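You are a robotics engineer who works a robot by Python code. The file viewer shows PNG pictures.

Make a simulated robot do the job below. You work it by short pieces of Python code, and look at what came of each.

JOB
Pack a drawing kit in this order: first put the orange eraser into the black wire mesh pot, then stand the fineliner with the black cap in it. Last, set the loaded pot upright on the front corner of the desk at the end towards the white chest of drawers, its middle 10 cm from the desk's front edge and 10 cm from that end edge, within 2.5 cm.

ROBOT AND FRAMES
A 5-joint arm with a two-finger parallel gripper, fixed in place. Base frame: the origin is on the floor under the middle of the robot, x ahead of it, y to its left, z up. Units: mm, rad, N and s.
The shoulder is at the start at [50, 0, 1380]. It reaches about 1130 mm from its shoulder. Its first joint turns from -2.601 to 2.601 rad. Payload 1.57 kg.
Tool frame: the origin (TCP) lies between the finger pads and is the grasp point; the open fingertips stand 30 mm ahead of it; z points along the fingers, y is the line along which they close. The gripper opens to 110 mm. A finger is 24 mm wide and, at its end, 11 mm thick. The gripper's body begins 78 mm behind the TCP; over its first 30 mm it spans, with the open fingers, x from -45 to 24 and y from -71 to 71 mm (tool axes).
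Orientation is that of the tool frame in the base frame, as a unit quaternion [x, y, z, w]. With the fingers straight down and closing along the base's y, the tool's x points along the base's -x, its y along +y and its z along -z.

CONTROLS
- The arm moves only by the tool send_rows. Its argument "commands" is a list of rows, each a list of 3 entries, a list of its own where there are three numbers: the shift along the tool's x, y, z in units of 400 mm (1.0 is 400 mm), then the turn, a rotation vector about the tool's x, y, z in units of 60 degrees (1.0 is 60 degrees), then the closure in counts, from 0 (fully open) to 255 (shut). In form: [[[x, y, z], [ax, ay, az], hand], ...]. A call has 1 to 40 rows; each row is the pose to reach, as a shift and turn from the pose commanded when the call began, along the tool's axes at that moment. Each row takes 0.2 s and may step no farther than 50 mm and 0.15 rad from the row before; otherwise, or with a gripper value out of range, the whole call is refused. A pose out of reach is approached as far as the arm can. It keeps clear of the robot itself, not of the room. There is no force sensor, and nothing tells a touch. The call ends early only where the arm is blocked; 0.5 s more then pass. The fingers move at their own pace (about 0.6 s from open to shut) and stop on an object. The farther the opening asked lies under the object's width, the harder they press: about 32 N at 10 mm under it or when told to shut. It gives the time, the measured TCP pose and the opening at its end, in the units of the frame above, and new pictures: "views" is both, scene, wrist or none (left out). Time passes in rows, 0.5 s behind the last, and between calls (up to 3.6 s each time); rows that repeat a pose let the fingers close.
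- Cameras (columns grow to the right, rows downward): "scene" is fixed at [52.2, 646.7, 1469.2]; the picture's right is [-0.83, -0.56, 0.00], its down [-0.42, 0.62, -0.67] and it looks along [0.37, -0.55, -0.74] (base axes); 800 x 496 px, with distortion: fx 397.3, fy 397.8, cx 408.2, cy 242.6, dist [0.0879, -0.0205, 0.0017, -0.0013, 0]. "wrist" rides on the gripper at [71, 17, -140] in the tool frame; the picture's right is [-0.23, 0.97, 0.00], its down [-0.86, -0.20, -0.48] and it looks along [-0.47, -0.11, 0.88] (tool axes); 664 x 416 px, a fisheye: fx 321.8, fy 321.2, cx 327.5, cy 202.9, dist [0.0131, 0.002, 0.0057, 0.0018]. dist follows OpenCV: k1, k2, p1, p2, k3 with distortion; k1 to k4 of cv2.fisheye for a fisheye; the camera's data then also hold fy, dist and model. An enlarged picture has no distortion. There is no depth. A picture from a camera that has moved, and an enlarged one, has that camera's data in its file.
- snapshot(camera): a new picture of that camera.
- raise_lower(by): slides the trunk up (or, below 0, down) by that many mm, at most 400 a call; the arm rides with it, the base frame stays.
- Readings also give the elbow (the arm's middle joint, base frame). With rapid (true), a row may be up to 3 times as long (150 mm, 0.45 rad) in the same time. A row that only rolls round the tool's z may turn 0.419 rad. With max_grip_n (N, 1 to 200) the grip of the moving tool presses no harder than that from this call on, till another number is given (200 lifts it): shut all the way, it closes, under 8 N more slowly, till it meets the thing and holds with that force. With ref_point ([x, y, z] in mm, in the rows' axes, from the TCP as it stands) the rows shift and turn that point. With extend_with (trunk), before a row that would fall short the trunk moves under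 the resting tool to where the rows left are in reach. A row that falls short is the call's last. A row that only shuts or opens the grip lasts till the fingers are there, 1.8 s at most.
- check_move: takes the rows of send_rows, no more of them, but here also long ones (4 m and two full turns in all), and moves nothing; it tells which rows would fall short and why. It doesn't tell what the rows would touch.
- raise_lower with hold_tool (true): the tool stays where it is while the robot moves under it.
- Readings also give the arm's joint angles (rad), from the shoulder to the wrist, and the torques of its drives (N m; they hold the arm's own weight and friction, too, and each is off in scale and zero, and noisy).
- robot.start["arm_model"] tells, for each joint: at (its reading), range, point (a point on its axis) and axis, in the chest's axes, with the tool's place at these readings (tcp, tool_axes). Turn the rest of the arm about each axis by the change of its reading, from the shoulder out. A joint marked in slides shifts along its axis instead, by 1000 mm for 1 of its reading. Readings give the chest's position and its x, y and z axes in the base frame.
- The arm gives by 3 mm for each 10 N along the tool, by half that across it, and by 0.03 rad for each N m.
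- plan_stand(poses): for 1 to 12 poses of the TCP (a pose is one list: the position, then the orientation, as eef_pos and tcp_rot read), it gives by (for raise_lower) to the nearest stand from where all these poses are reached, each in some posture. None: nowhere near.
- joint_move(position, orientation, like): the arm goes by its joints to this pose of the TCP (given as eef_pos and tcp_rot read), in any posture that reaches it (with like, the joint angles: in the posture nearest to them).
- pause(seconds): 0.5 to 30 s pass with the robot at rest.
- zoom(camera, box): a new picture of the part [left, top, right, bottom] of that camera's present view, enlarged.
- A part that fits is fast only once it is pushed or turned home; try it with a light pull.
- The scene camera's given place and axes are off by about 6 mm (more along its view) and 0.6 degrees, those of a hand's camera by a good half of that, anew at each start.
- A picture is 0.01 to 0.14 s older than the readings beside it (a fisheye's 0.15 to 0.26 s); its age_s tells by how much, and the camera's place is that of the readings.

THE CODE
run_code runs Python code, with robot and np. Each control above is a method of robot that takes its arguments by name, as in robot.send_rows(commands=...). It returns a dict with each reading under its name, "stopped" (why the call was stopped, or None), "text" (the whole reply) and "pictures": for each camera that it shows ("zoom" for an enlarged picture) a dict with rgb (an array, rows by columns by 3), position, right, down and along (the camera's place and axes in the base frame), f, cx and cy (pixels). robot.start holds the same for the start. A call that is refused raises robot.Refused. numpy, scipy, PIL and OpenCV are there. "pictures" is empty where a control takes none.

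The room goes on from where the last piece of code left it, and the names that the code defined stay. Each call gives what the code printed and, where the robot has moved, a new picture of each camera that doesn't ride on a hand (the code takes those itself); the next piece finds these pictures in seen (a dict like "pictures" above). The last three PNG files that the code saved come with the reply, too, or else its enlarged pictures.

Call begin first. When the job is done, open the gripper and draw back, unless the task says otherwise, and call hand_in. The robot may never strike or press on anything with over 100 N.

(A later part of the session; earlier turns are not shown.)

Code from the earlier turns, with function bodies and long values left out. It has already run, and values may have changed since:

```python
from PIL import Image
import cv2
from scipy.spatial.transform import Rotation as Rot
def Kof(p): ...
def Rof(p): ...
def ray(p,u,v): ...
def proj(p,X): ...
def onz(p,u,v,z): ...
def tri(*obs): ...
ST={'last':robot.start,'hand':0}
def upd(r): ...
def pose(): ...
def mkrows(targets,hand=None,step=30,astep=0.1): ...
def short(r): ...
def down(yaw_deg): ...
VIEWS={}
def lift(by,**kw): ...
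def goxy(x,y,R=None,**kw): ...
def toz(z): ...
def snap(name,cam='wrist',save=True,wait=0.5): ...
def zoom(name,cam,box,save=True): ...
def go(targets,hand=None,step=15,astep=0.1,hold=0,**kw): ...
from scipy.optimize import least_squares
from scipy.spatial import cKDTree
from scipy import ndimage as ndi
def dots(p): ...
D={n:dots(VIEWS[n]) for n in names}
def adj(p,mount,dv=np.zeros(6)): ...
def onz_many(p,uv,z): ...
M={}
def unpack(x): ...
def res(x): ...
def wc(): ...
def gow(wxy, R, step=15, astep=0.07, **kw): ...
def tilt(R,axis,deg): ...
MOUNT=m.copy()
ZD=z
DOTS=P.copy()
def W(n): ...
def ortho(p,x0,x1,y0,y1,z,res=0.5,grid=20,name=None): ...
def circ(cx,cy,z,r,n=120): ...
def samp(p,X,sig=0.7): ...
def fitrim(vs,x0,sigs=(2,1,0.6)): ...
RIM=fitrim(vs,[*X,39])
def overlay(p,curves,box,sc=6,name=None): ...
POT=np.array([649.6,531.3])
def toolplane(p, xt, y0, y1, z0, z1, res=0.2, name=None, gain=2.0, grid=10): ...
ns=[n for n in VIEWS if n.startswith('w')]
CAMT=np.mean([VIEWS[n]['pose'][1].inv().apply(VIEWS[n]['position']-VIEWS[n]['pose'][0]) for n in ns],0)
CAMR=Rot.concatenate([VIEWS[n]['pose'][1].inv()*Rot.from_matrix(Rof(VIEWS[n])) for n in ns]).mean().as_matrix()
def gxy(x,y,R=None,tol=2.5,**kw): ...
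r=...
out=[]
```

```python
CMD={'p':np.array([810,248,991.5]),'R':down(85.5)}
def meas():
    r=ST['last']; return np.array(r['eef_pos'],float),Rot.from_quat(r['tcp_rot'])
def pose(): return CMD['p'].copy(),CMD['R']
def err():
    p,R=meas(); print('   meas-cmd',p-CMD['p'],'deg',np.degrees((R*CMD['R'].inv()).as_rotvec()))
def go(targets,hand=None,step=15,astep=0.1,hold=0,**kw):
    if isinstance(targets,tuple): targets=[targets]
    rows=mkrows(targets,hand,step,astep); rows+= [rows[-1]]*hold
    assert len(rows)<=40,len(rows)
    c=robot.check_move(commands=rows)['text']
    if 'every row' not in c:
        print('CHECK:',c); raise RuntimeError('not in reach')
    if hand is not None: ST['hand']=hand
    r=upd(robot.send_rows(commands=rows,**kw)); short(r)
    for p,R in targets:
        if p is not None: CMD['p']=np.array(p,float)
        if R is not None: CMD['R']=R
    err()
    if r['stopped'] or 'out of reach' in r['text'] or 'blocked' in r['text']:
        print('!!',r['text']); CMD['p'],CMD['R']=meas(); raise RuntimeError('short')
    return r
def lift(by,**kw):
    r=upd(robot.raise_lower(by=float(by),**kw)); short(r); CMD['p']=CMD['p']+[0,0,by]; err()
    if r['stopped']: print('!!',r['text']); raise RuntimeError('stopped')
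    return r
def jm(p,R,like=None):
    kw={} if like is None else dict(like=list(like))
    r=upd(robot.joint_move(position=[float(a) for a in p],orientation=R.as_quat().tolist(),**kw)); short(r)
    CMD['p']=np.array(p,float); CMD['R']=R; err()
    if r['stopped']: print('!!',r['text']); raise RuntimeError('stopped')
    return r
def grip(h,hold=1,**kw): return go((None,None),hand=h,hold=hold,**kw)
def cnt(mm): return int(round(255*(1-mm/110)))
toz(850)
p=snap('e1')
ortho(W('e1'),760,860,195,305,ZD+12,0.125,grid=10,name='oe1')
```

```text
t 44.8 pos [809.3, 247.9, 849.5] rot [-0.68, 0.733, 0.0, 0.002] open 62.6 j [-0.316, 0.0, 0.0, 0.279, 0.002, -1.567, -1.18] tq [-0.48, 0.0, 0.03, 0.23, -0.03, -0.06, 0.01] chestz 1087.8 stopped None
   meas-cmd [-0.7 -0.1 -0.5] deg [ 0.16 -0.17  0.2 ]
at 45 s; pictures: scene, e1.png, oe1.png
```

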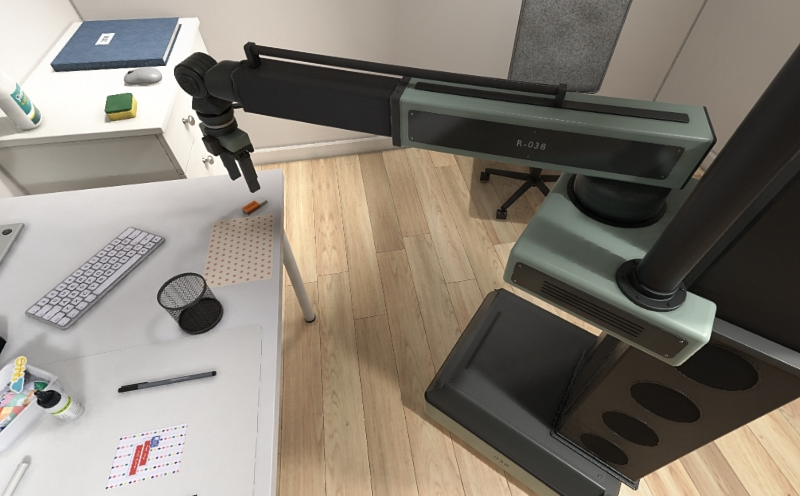

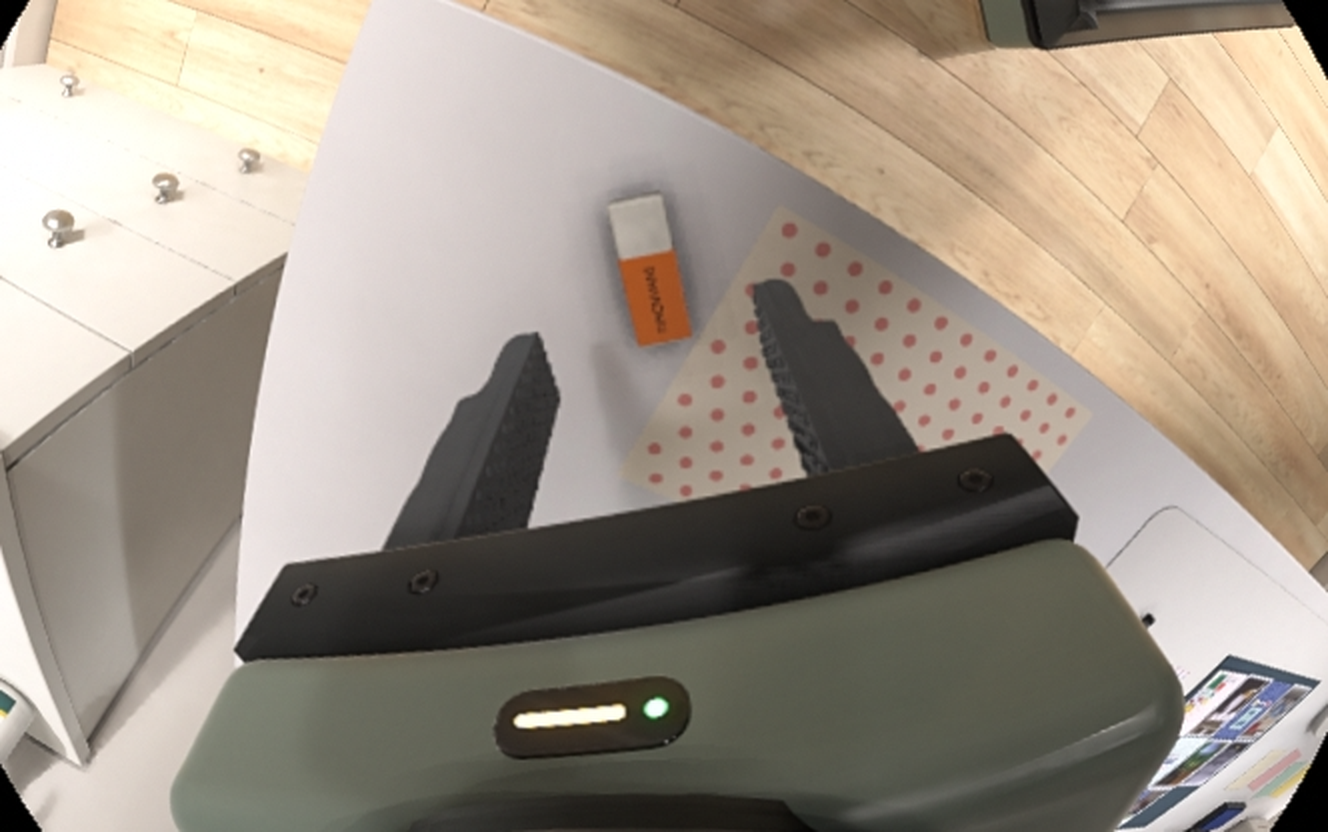

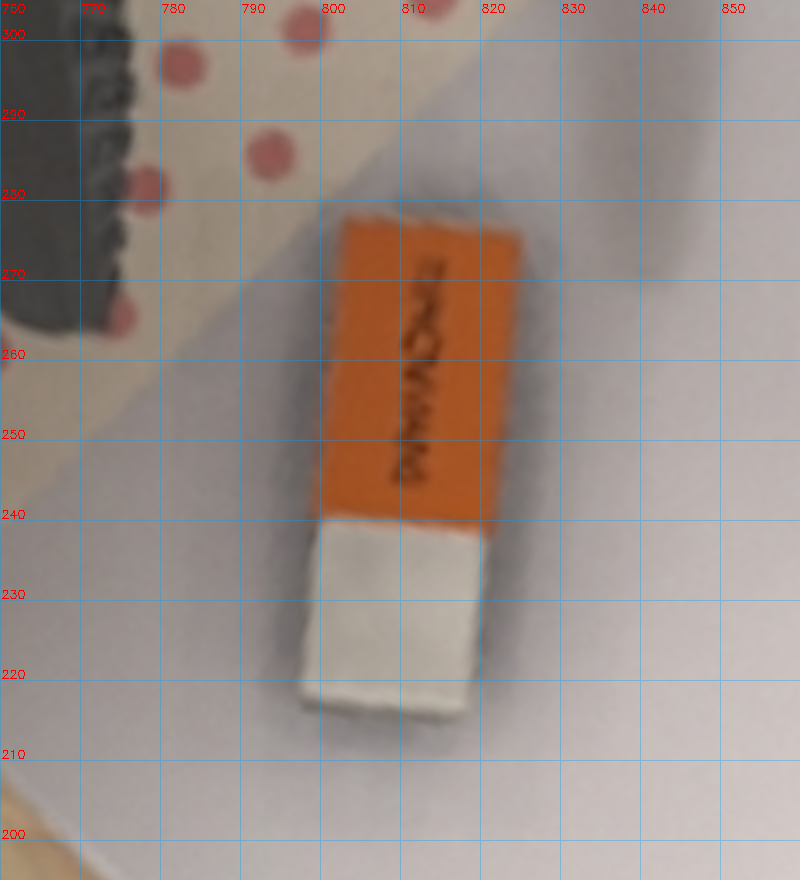

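```python
goxy(811,247.3,down(84.1),hand=cnt(45))
toz(790); toz(773.5)
p=snap('e2')
zoom('ze','scene',[190,140,323,223+10])
```

```text
t 46.0 pos [810.3, 247.7, 849.7] rot [-0.671, 0.742, 0.0, 0.001] open 44.5 j [-0.314, 0.0, 0.0, 0.279, 0.002, -1.569, -1.155] tq [-0.03, 0.01, 0.05, -0.39, -0.02, -0.01, -0.05] chestz 1087.8 stopped None
   meas-cmd [-0.7  0.4 -0.3] deg [ 0.08 -0.09  0.15]
t 47.3 pos [811.5, 248.1, 790.1] rot [-0.671, 0.742, 0.0, 0.001] open 44.5 j [-0.314, 0.0, 0.0, 0.279, 0.002, -1.569, -1.155] tq [0.21, 0.0, 0.02, -0.04, -0.02, -0.01, 0.0] chestz 1028.2 stopped None
   meas-cmd [0.5 0.8 0.1] deg [ 0.08 -0.09  0.15]
t 48.1 pos [811.2, 247.4, 773.3] rot [-0.671, 0.742, 0.0, 0.001] open 44.5 j [-0.314, 0.0, 0.0, 0.279, 0.002, -1.569, -1.155] tq [0.24, -0.04, 0.02, -0.32, 0.0, -0.02, 0.0] chestz 1011.0 stopped None
   meas-cmd [ 0.2  0.1 -0.2] deg [ 0.08 -0.09  0.15]
at 49 s; pictures: scene, e2.png, ze.png
```

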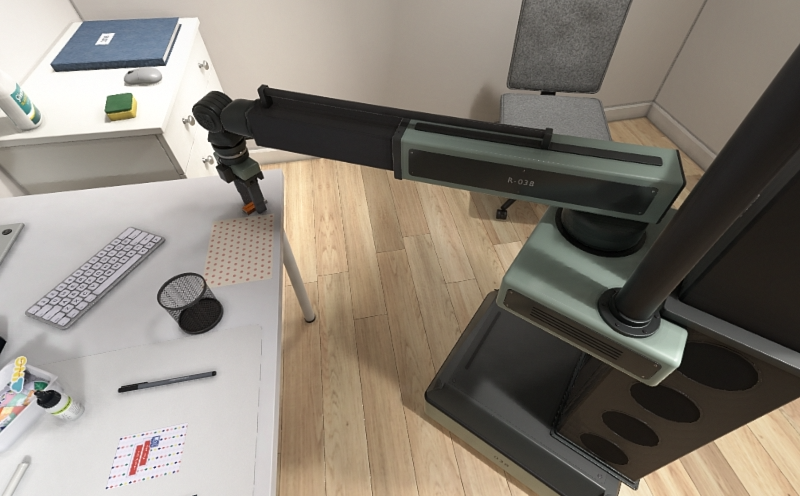

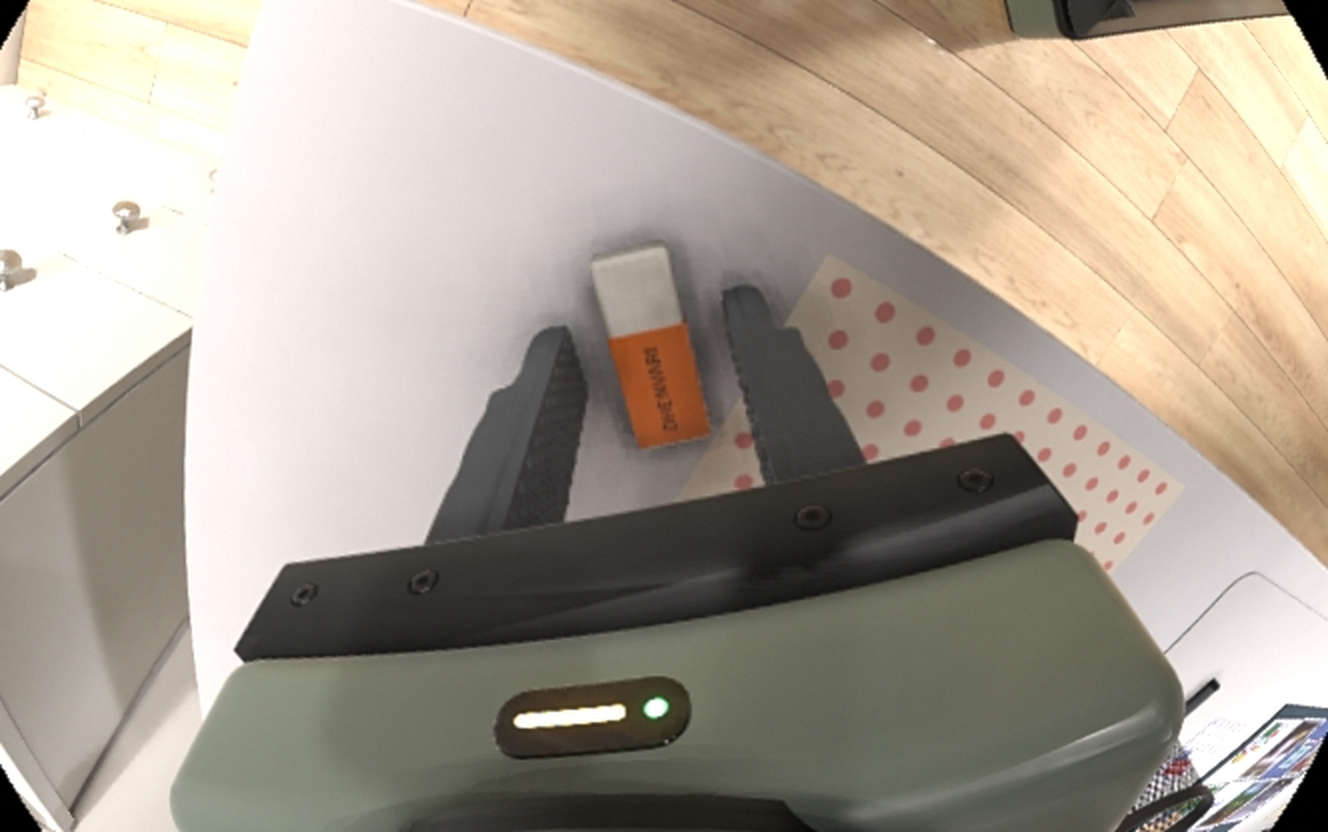

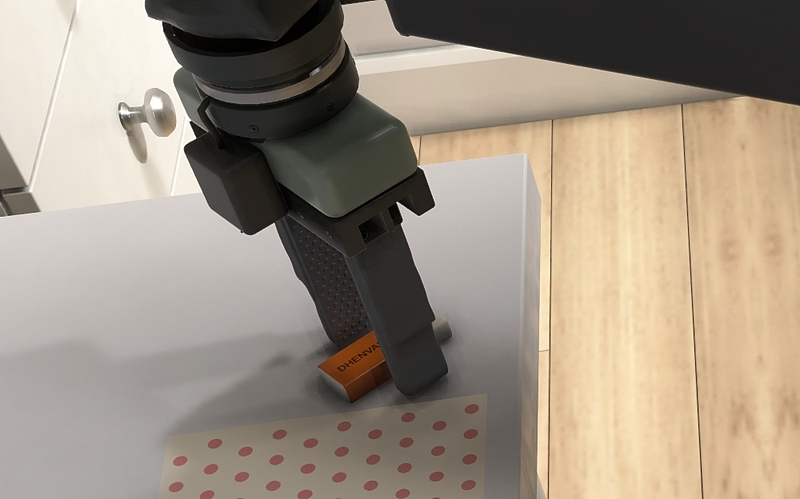

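```python
grip(255,hold=3,max_grip_n=14)
lift(30); 
snap('e3',save=False)
toz(905)
p=snap('e4')
def toolxy(p,zt,x0,x1,y0,y1,res=0.125,name=None,grid=10):
    q=dict(p); q['position']=CAMT; q['right'],q['down'],q['along']=CAMR.T
    return ortho(adj(q,MOUNT),x0,x1,y0,y1,zt,res,grid,name)
toolxy(p,33.3-12,-50,50,-40,40,name='te')
```

```text
t 51.0 pos [812.1, 248.2, 774.7] rot [-0.671, 0.742, 0.0, 0.001] open 21.4 j [-0.314, 0.0, 0.0, 0.279, 0.0, -1.569, -1.155] tq [0.05, -0.02, 0.01, -0.37, -0.02, -0.01, -0.02] chestz 1011.6 stopped None
   meas-cmd [1.1 0.9 1.2] deg [ 0.08 -0.09  0.15]
t 51.8 pos [810.7, 247.2, 804.8] rot [-0.671, 0.742, 0.0, 0.001] open 21.4 j [-0.314, 0.0, 0.0, 0.279, 0.0, -1.569, -1.155] tq [-0.5, 0.01, 0.04, 0.49, -0.03, -0.04, 0.0] chestz 1042.0 stopped None
   meas-cmd [-0.3 -0.1  1.3] deg [ 0.08 -0.09  0.15]
t 54.0 pos [812.0, 247.5, 906.0] rot [-0.671, 0.742, 0.0, 0.001] open 21.4 j [-0.314, 0.0, 0.0, 0.279, 0.0, -1.569, -1.155] tq [-0.45, -0.03, 0.03, 0.09, -0.03, -0.06, 0.0] chestz 1143.5 stopped None
   meas-cmd [1.  0.2 1. ] deg [ 0.08 -0.09  0.15]
at 55 s; pictures: scene, e4.png, te.png
```

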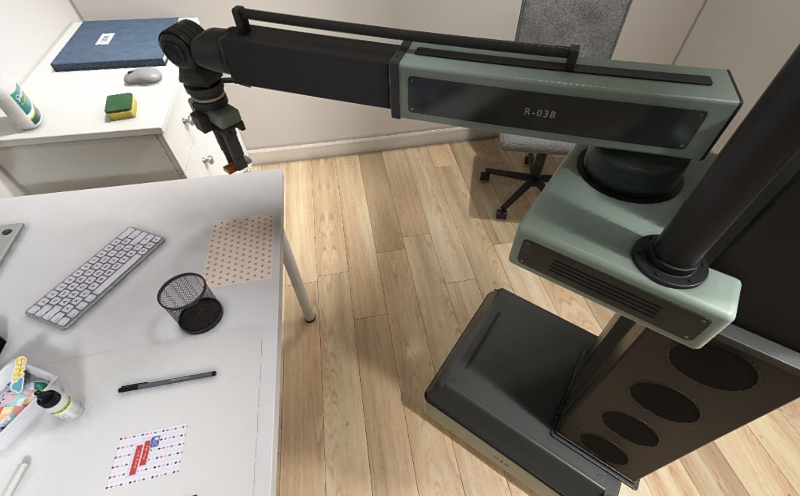

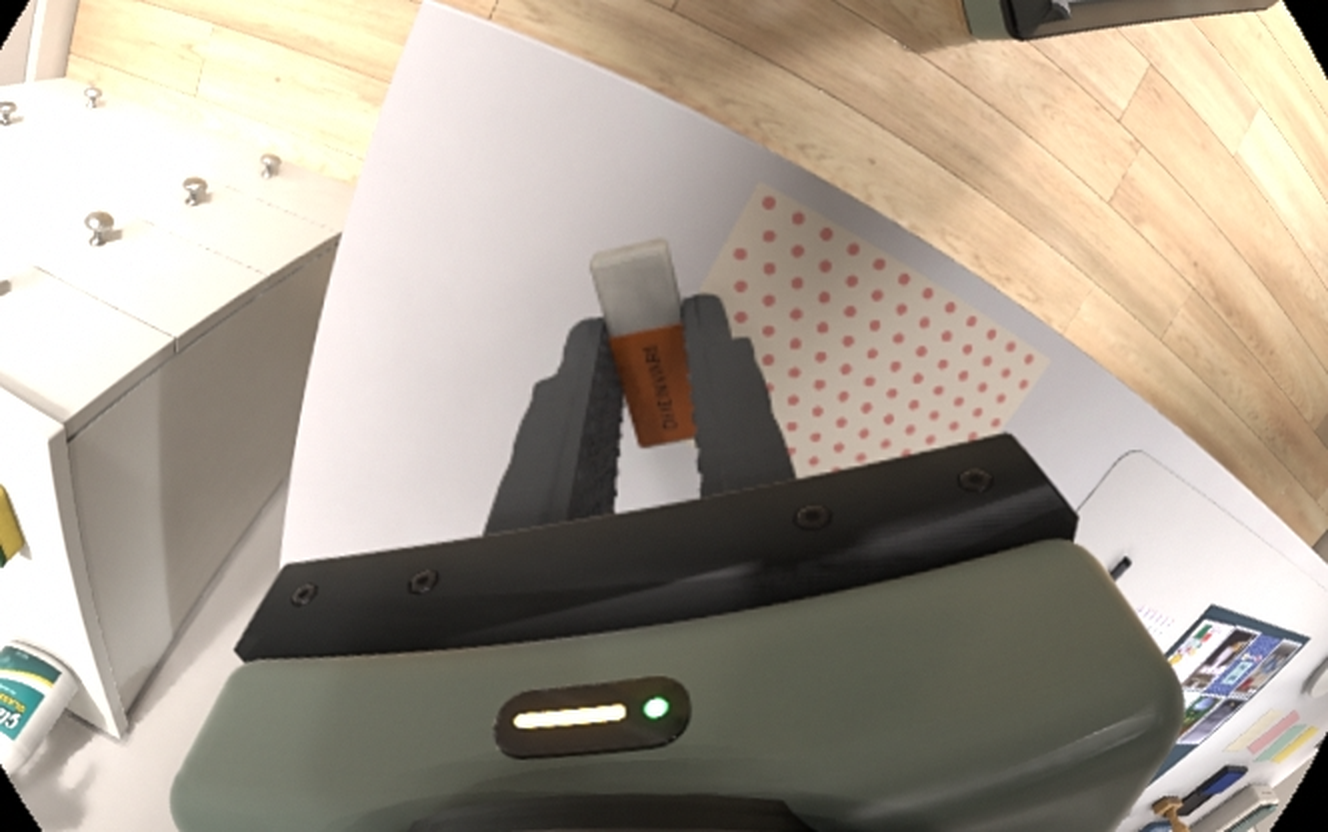

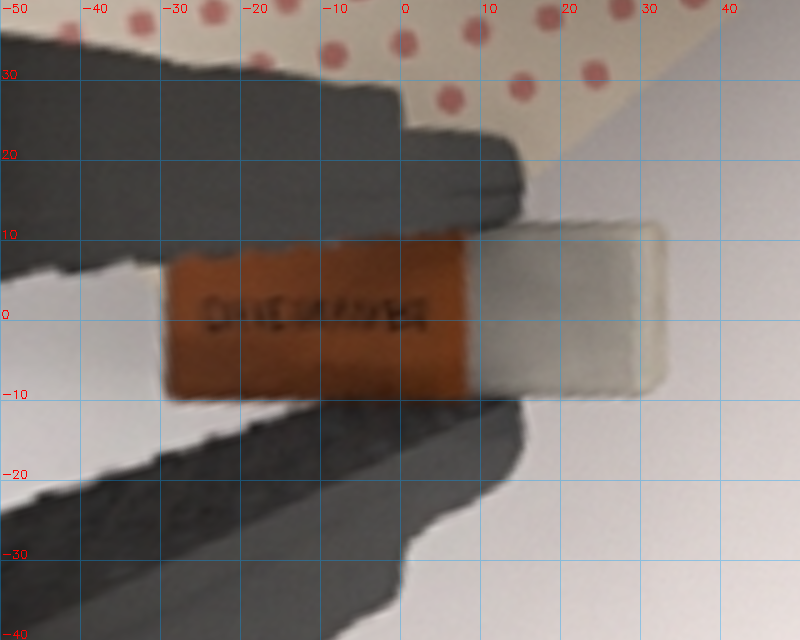

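```python
goxy(POT[0],POT[1],down(0),step=14)
toz(885)
p=snap('e5')
RIM5=fitrim([W('e5')],RIM,sigs=(1,0.6)); print(RIM5)
ortho(W('e5'),590,710,470,590,835,0.15,grid=10,name='oe5')
zoom('zs','scene',[110,220,270,350])
```

```text
t 59.8 pos [648.6, 530.5, 905.2] rot [0.0, 1.0, -0.001, 0.002] open 0.1 j [-0.726, 0.0, 0.0, 0.281, -0.003, -1.571, 0.726] tq [0.22, 0.02, 0.08, -0.42, 0.11, 0.0, -0.06] chestz 1143.5 stopped None
   meas-cmd [-1.  -0.8  0.2] deg [-0.11 -0.23  0.  ]
t 60.7 pos [650.1, 531.9, 885.6] rot [-0.001, 1.0, 0.0, 0.001] open 0.1 j [-0.726, 0.0, 0.0, 0.281, -0.002, -1.569, 0.723] tq [-0.02, -0.01, -0.01, 0.18, 0.02, -0.01, -0.02] chestz 1123.1 stopped None
   meas-cmd [0.5 0.6 0.6] deg [ 0.   -0.11  0.11]
[648.75 532.83 834.9   39.26]
at 61 s; pictures: scene, e5.png, oe5.png, zs.png
```

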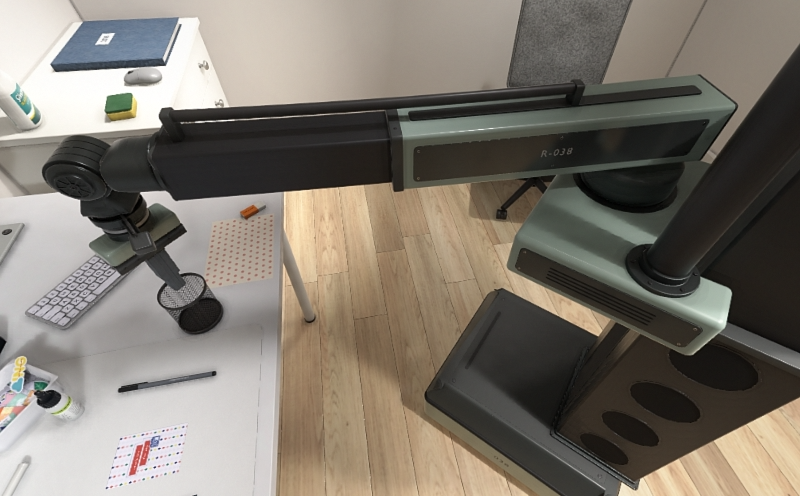

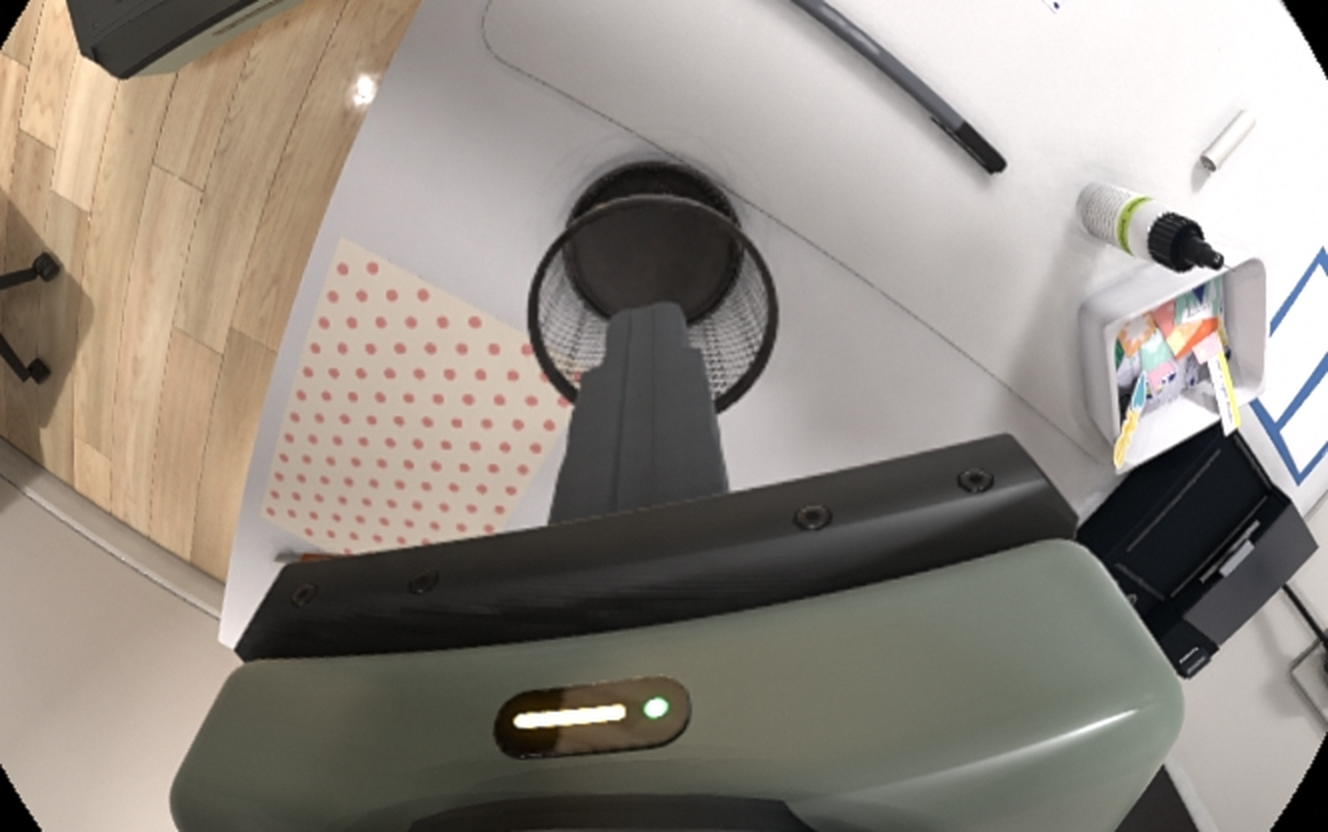

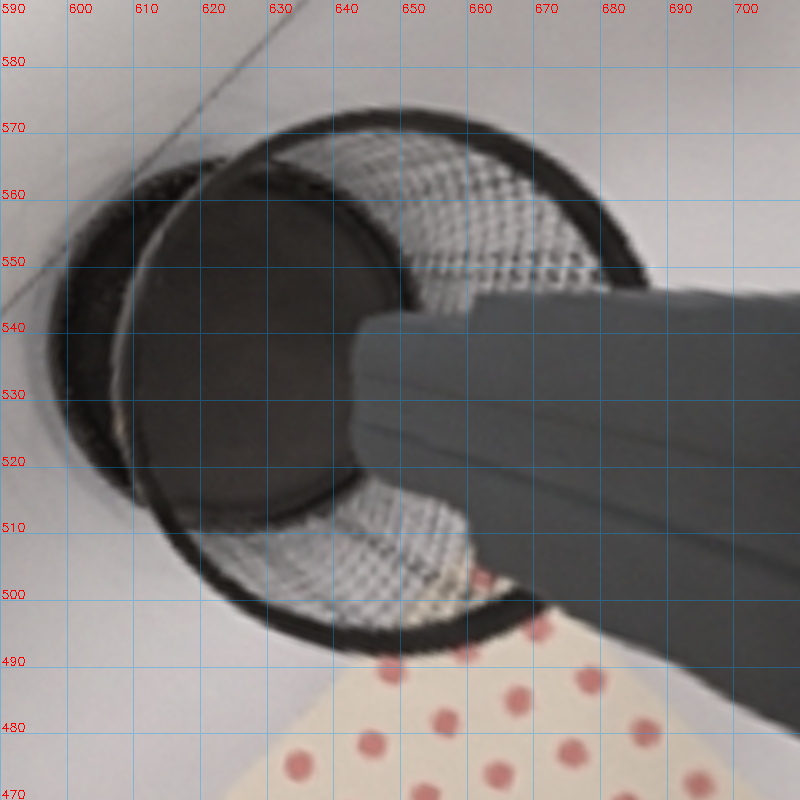

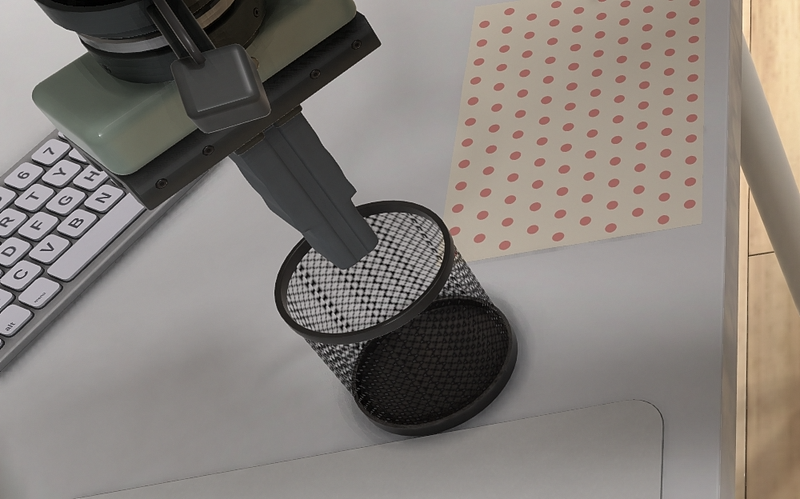

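```python
zoom('zs','scene',[190,160,323,243])
toz(905)
goxy(805,265,down(84),step=14,hand=cnt(60))
toz(850)
p=snap('e6')
ortho(W('e6'),750,870,205,325,ZD+12,0.125,grid=10,name='oe6')
```

```text
t 62.0 pos [649.3, 530.9, 905.6] rot [-0.001, 1.0, 0.0, 0.001] open 0.1 j [-0.726, 0.0, 0.0, 0.281, -0.002, -1.569, 0.723] tq [-0.47, -0.02, 0.04, -0.47, -0.06, 0.01, 0.04] chestz 1143.3 stopped None
   meas-cmd [-0.3 -0.4  0.6] deg [ 0.   -0.11  0.11]
t 67.0 pos [802.9, 264.7, 906.0] rot [-0.668, 0.744, 0.001, 0.001] open 59.1 j [-0.337, 0.0, 0.0, 0.279, 0.003, -1.571, -1.127] tq [-0.33, -0.01, 0.02, -0.1, -0.11, 0.07, 0.05] chestz 1142.8 stopped None
   meas-cmd [-2.1 -0.3  1. ] deg [ 0.16 -0.01 -0.16]
t 68.2 pos [804.0, 264.8, 850.6] rot [-0.668, 0.744, 0.001, 0.001] open 59.1 j [-0.337, 0.0, 0.0, 0.279, 0.002, -1.571, -1.126] tq [-0.07, 0.01, 0.04, -0.17, -0.02, -0.01, 0.01] chestz 1088.3 stopped None
   meas-cmd [-1.  -0.2  0.6] deg [ 0.16 -0.01 -0.16]
at 69 s; pictures: scene, zs.png, e6.png, oe6.png
```

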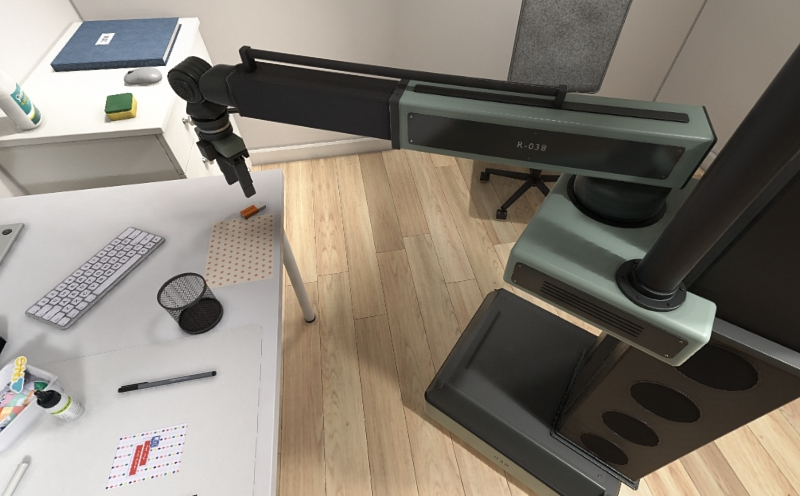

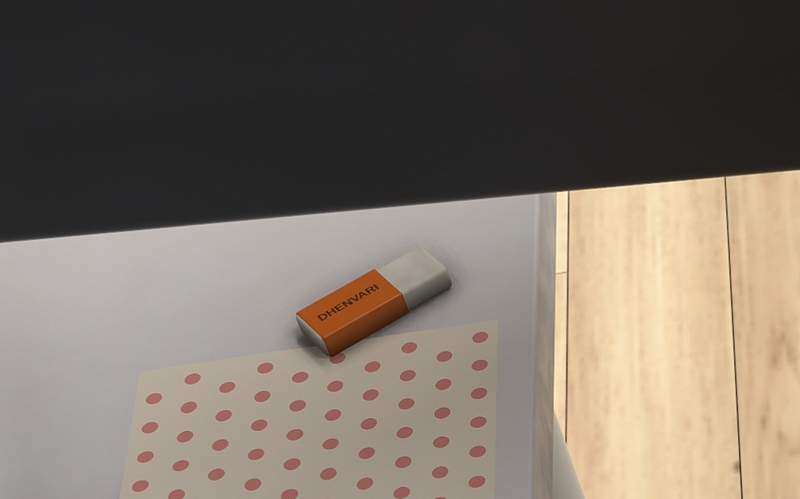

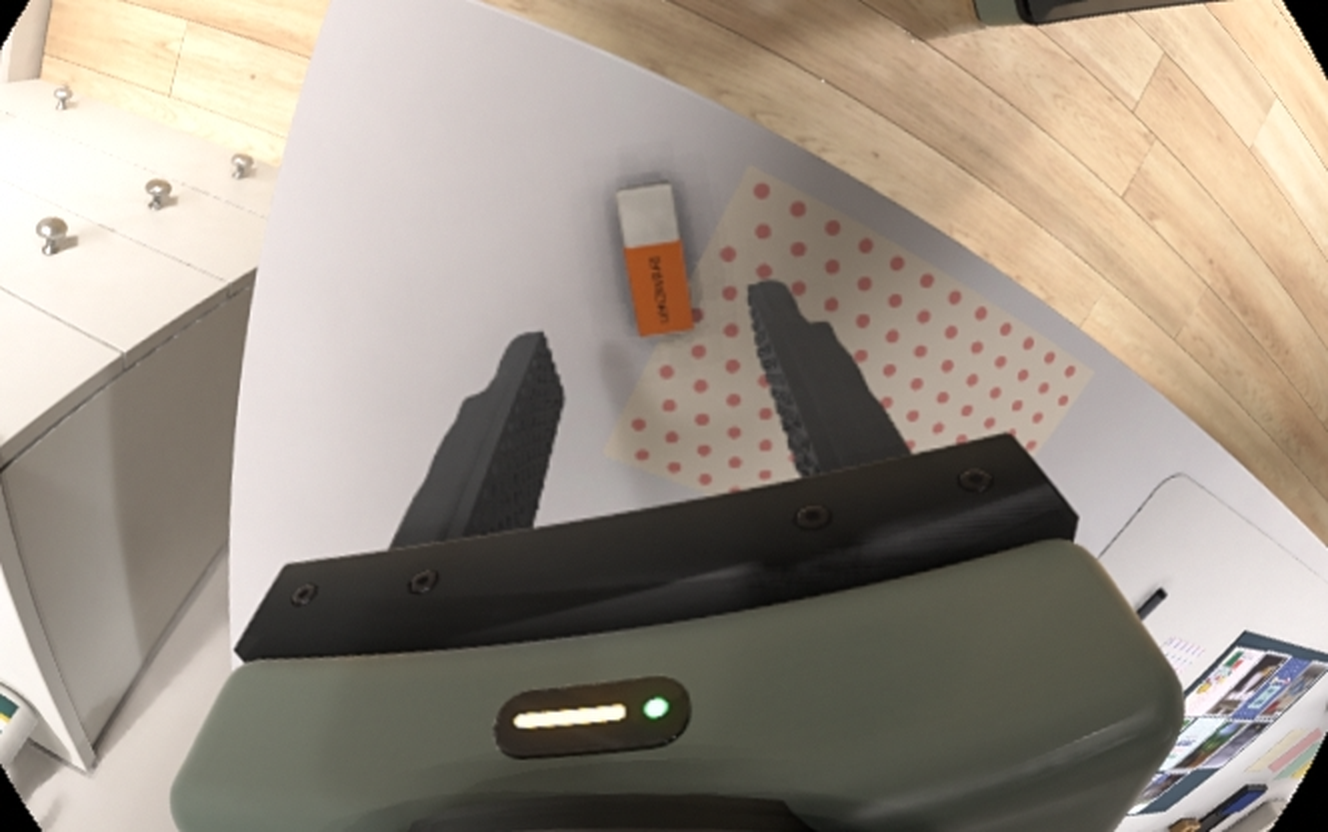

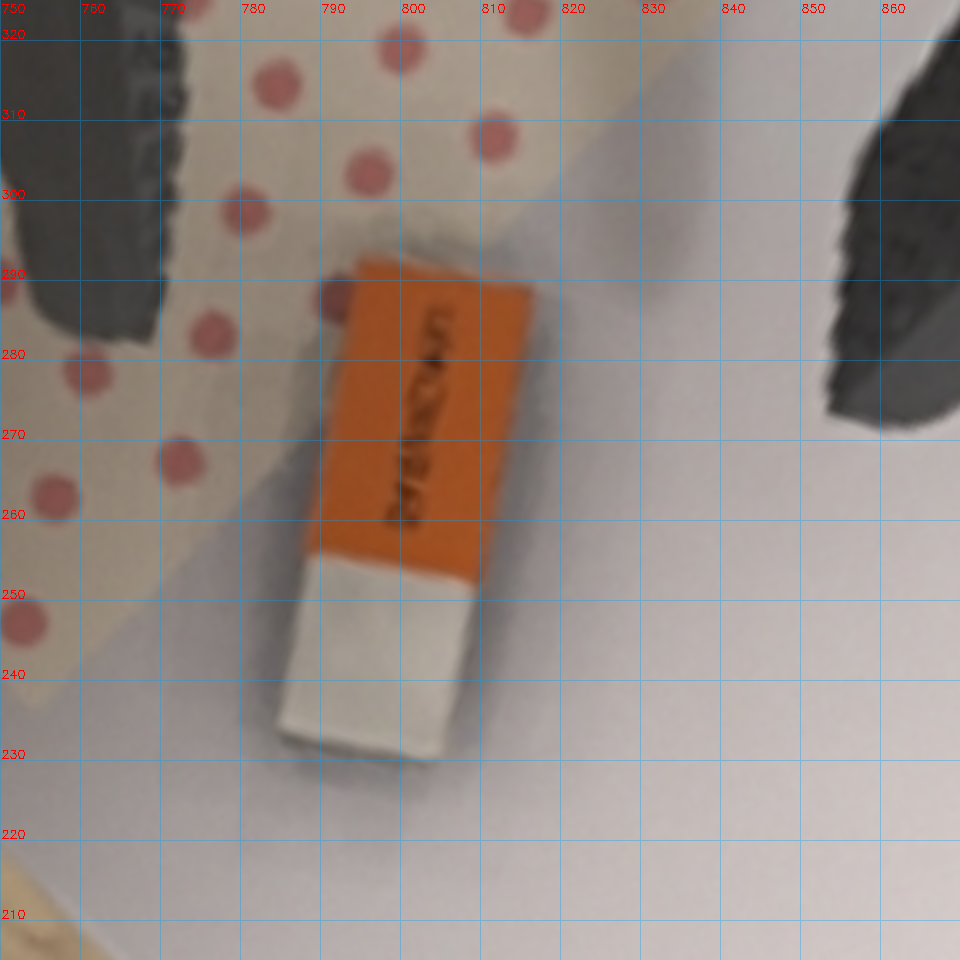

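```python
def dots2(p):
    im=p['rgb'].astype(float); red=(im[...,0]-im[...,1])/(im.sum(2)/3+1)
    m=(red>0.18)&(im[...,2]>im[...,1]*0.85)
    lab,n=ndi.label(m); out=[]
    for i,s in enumerate(ndi.find_objects(lab)):
        a=(lab[s]==i+1).sum()
        if 8<=a<=130 and max(s[0].stop-s[0].start,s[1].stop-s[1].start)<=14:
            ring=ndi.binary_dilation(lab==i+1,iterations=2)&~(lab==i+1)
            if im[ring].mean(1).min()<0.7*np.median(im[ring].mean(1)): continue
            mm=ndi.binary_dilation(lab==i+1); w=np.clip(red-0.1,0,None)*mm
            cy,cx=ndi.center_of_mass(w); X=onz(p,cx,cy,740)
            if 570<X[0]<860 and 220<X[1]<510 and cy>3: out.append((cx,cy))
    return np.array(out)
new=['w10','w11','e1','e2','e4','e5','e6']
ref=np.c_[DOTS,np.full(len(DOTS),ZD)]
for n in new:
    D[n]=dots2(VIEWS[n]); X=onz_many(adj(VIEWS[n],MOUNT),D[n],ZD); off=np.zeros(3)
    for _ in range(3):
        d,i=cKDTree(ref).query(X+off); ok=d<4; off=off+(ref[i[ok]]-(X+off)[ok]).mean(0)
    M[n]=(D[n][ok],i[ok]); print(n,len(X),ok.sum(),off)
names=['w0','w1','w2','w3','w4','w5','w6','w7','w8','w9']+new
x0=np.r_[MOUNT,ZD,np.zeros(6*len(names)),DOTS.ravel()]
s=least_squares(res,x0,loss='soft_l1',x_scale='jac',max_nfev=15)
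m,z,dv,P=unpack(s.x); print(m[:3],np.degrees(m[3:]),z,np.std(s.fun)); print(np.c_[dv[:,:3],np.degrees(dv[:,3:])])
cov=np.linalg.inv(s.jac.T@s.jac); print(np.sqrt(np.diag(cov))[:7])
```

```text
w10 98 97 [ 0.32  0.42 -0.  ]
w11 120 119 [ 1.44 -0.62  0.  ]
e1 47 47 [-0.21  0.21  0.  ]
e2 27 27 [ 1.82 -0.09  0.  ]
e4 75 75 [ 0.87 -0.02 -0.  ]
e5 99 99 [ 2.47 -0.64  0.  ]
e6 61 61 [1.6  0.11 0.  ]
[ 1.8   0.5  -5.21] [-0.32  0.01 -0.06] 740.0201242647056 0.6655561219513877
[[-0.44 -0.39 -1.47 -0.03  0.07  0.13]
 [ 0.34 -0.25  0.4  -0.03 -0.05  0.01]
 [-0.3   0.31 -0.49  0.02  0.02  0.01]
 [ 0.13  0.22  0.48 -0.   -0.03  0.07]
 [-0.14 -0.36 -0.01 -0.04  0.02  0.02]
 [ 0.08  0.36 -0.19  0.04 -0.01 -0.  ]
 [-0.2   0.14  0.27  0.03  0.03 -0.  ]
 [ 0.37  0.19  0.44 -0.   -0.05  0.03]
 [-0.08 -0.45 -0.85 -0.06 -0.    0.01]
 [-0.76 -0.01  0.29  0.02  0.03 -0.04]
 [-0.2  -0.02  0.78 -0.    0.01  0.1 ]
 [ 0.3  -0.12  0.88 -0.06 -0.    0.11]
 [-0.39  0.65 -0.81 -0.01  0.03  0.01]
 [ 1.35 -0.01  0.05 -0.04 -0.06 -0.  ]
 [ 0.63  0.02 -0.09 -0.01 -0.02  0.03]
 [ 3.51  0.27 -0.03  0.15 -0.19 -0.72]
 [-0.06 -0.53  0.25 -0.05  0.07 -0.74]]
[0.4  0.68 1.23 0.   0.   0.   1.33]
at 69 s; pictures: none, as the robot has not moved
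```

```python
goxy(800.8,261.5,down(79.5),hand=cnt(40),max_grip_n=200)
toz(790); toz(771.0)
snap('e7',save=False)
grip(255,hold=3)
snap('e8',save=False)
lift(7)
snap('e9',save=False)
goxy(790,275,down(74),step=8)
snap('e10',save=False)
ims=[toolxy(VIEWS[n],31.5-11,-45,45,-30,30,res=0.15) for n in ['e7','e8','e9','e10']]
Image.fromarray(np.vstack([np.hstack(ims[:2]),np.hstack(ims[2:])])).save('te.png')
zoom('zs','scene',[190,160,323,243])
```

```text
t 69.4 pos [800.4, 261.0, 850.6] rot [-0.639, 0.769, 0.001, 0.001] open 40.5 j [-0.335, 0.0, 0.0, 0.274, 0.002, -1.571, -1.052] tq [-0.16, -0.02, 0.02, 0.29, -0.03, -0.06, -0.04] chestz 1088.4 stopped None
   meas-cmd [-0.4 -0.5  0.6] deg [ 0.16 -0.01 -0.05]
t 70.7 pos [799.4, 261.4, 789.4] rot [-0.639, 0.769, 0.001, 0.001] open 40.5 j [-0.335, 0.0, 0.0, 0.274, 0.002, -1.571, -1.054] tq [0.12, -0.02, 0.03, -0.25, -0.02, -0.01, 0.01] chestz 1029.1 stopped None
   meas-cmd [-1.4 -0.1 -0.6] deg [ 0.16 -0.01 -0.05]
t 71.5 pos [800.3, 261.3, 770.9] rot [-0.639, 0.769, 0.003, -0.001] open 40.5 j [-0.335, 0.0, 0.0, 0.276, 0.003, -1.574, -1.054] tq [0.39, 0.02, 0.04, 1.14, 0.0, 0.15, -0.04] chestz 1007.4 stopped None
   meas-cmd [-0.5 -0.2 -0.1] deg [ 0.19  0.31 -0.05]
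t 73.4 pos [799.5, 262.4, 770.5] rot [-0.64, 0.768, 0.003, -0.002] open 21.1 j [-0.335, 0.0, 0.0, 0.276, 0.005, -1.576, -1.054] tq [0.27, 0.03, 0.04, 0.99, -0.14, 0.21, 0.0] chestz 1007.4 stopped None
   meas-cmd [-1.3  0.9 -0.5] deg [0.12 0.4  0.11]
t 74.6 pos [801.1, 261.8, 777.4] rot [-0.639, 0.769, 0.002, 0.0] open 21.0 j [-0.335, 0.0, 0.0, 0.276, 0.003, -1.574, -1.054] tq [-0.14, -0.02, 0.0, 0.19, 0.01, -0.05, -0.01] chestz 1016.1 stopped None
   meas-cmd [ 0.3  0.3 -0.6] deg [ 0.18  0.15 -0.05]
t 76.3 pos [788.3, 275.6, 777.2] rot [-0.603, 0.798, 0.0, -0.001] open 21.0 j [-0.358, 0.0, 0.0, 0.269, 0.0, -1.573, -0.937] tq [0.43, -0.03, 0.04, -0.26, 0.02, 0.0, -0.05] chestz 1016.0 stopped None
   meas-cmd [-1.7  0.6 -0.8] deg [-0.07  0.09  0.15]
at 77 s; pictures: scene, te.png, zs.png
```

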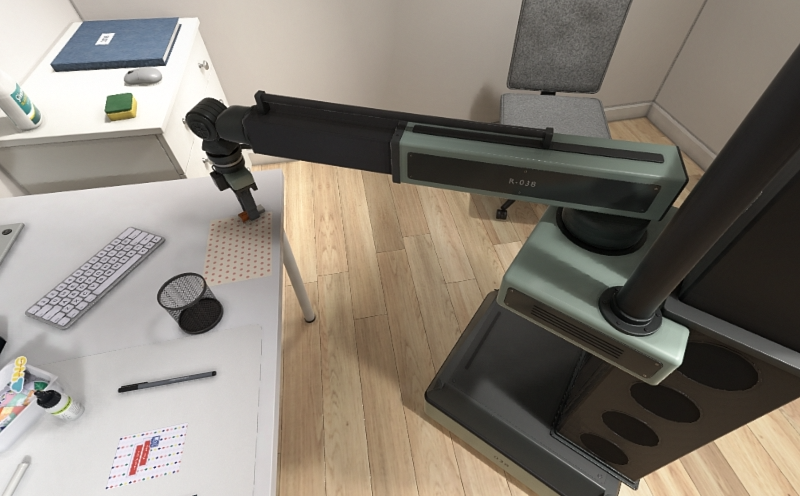

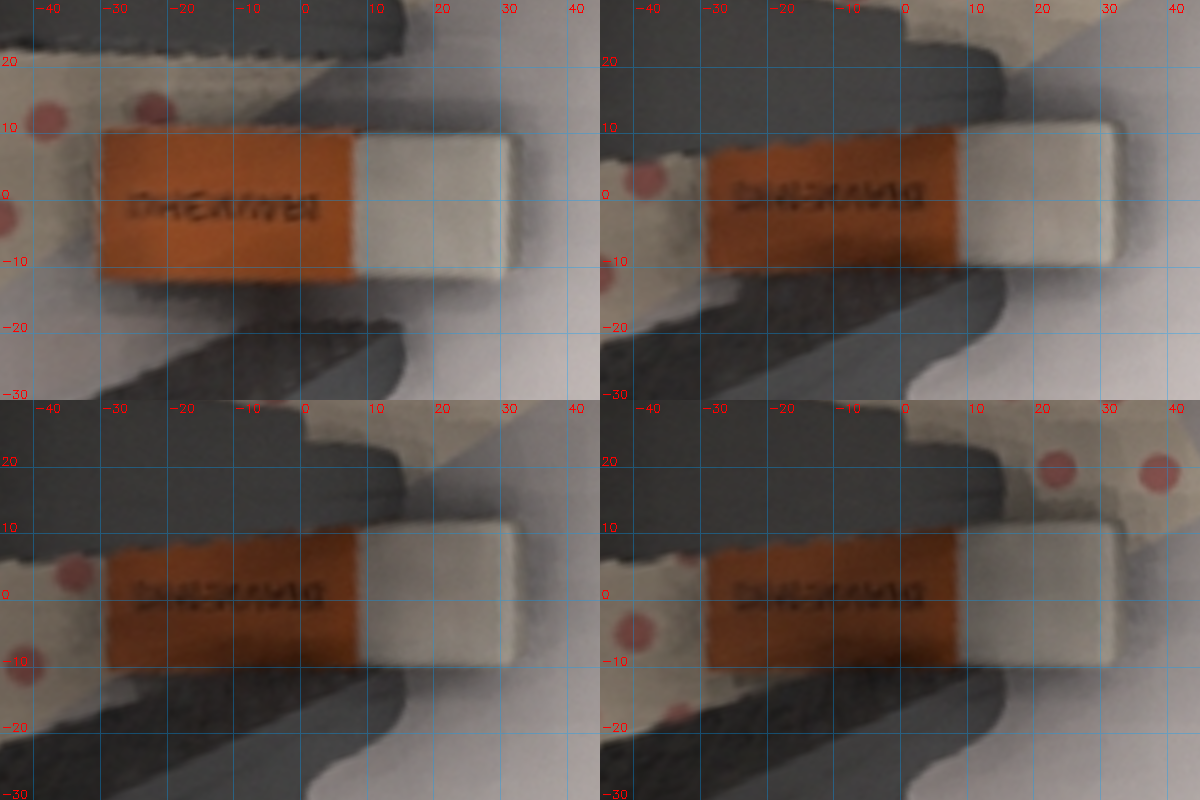

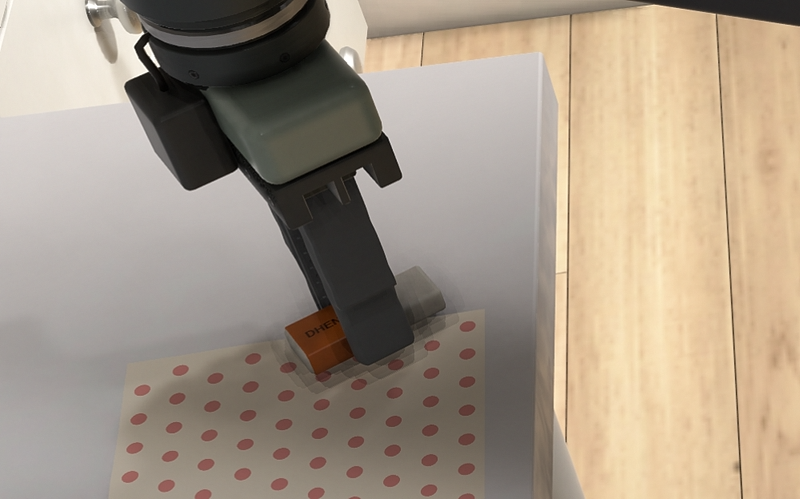

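```python
lift(8)
r=goxy(712,435,down(0),step=8,astep=0.06)
assert r['opening']>19
r=toz(882)
assert r['opening']>19
snap('e11',save=False)
r=goxy(649.2,532,down(0),step=8)
p=snap('e12')
print(fitrim([W('e12')],RIM,sigs=(1,0.6)))
ortho(W('e12'),590,710,470,590,835,0.15,grid=10,name='oe5')
zoom('zs','scene',[110,220,270,350])
```

```text
t 77.5 pos [789.2, 274.6, 785.8] rot [-0.603, 0.798, 0.0, -0.001] open 21.0 j [-0.358, 0.0, 0.0, 0.269, 0.0, -1.573, -0.937] tq [-0.04, 0.0, 0.04, 0.24, -0.02, -0.01, -0.01] chestz 1024.8 stopped None
   meas-cmd [-0.8 -0.4 -0.2] deg [-0.07  0.09  0.15]
t 82.5 pos [711.6, 436.3, 786.8] rot [-0.001, 1.0, 0.002, 0.002] open 21.0 j [-0.583, 0.0, 0.0, 0.271, 0.002, -1.566, 0.581] tq [0.47, -0.03, 0.05, 0.08, 0.11, 0.07, -0.06] chestz 1024.5 stopped None
   meas-cmd [-0.4  1.3  0.8] deg [ 0.23 -0.23  0.11]
t 83.9 pos [712.0, 435.9, 883.4] rot [-0.002, 1.0, 0.002, 0.002] open 21.0 j [-0.583, 0.0, 0.0, 0.271, 0.002, -1.566, 0.579] tq [0.38, 0.0, 0.04, -0.18, 0.07, 0.06, -0.03] chestz 1120.4 stopped None
   meas-cmd [0.  0.9 1.4] deg [ 0.23 -0.23  0.23]
t 87.9 pos [646.8, 533.4, 881.3] rot [-0.001, 1.0, 0.002, 0.002] open 21.0 j [-0.728, 0.0, 0.0, 0.279, 0.002, -1.566, 0.724] tq [-0.21, -0.02, 0.07, 0.45, 0.11, 0.02, -0.02] chestz 1119.6 stopped None
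   meas-cmd [-2.4  1.4 -0.7] deg [ 0.23 -0.23  0.11]
[650.4  532.1  834.79  39.47]
at 88 s; pictures: scene, e12.png, oe5.png, zs.png
```

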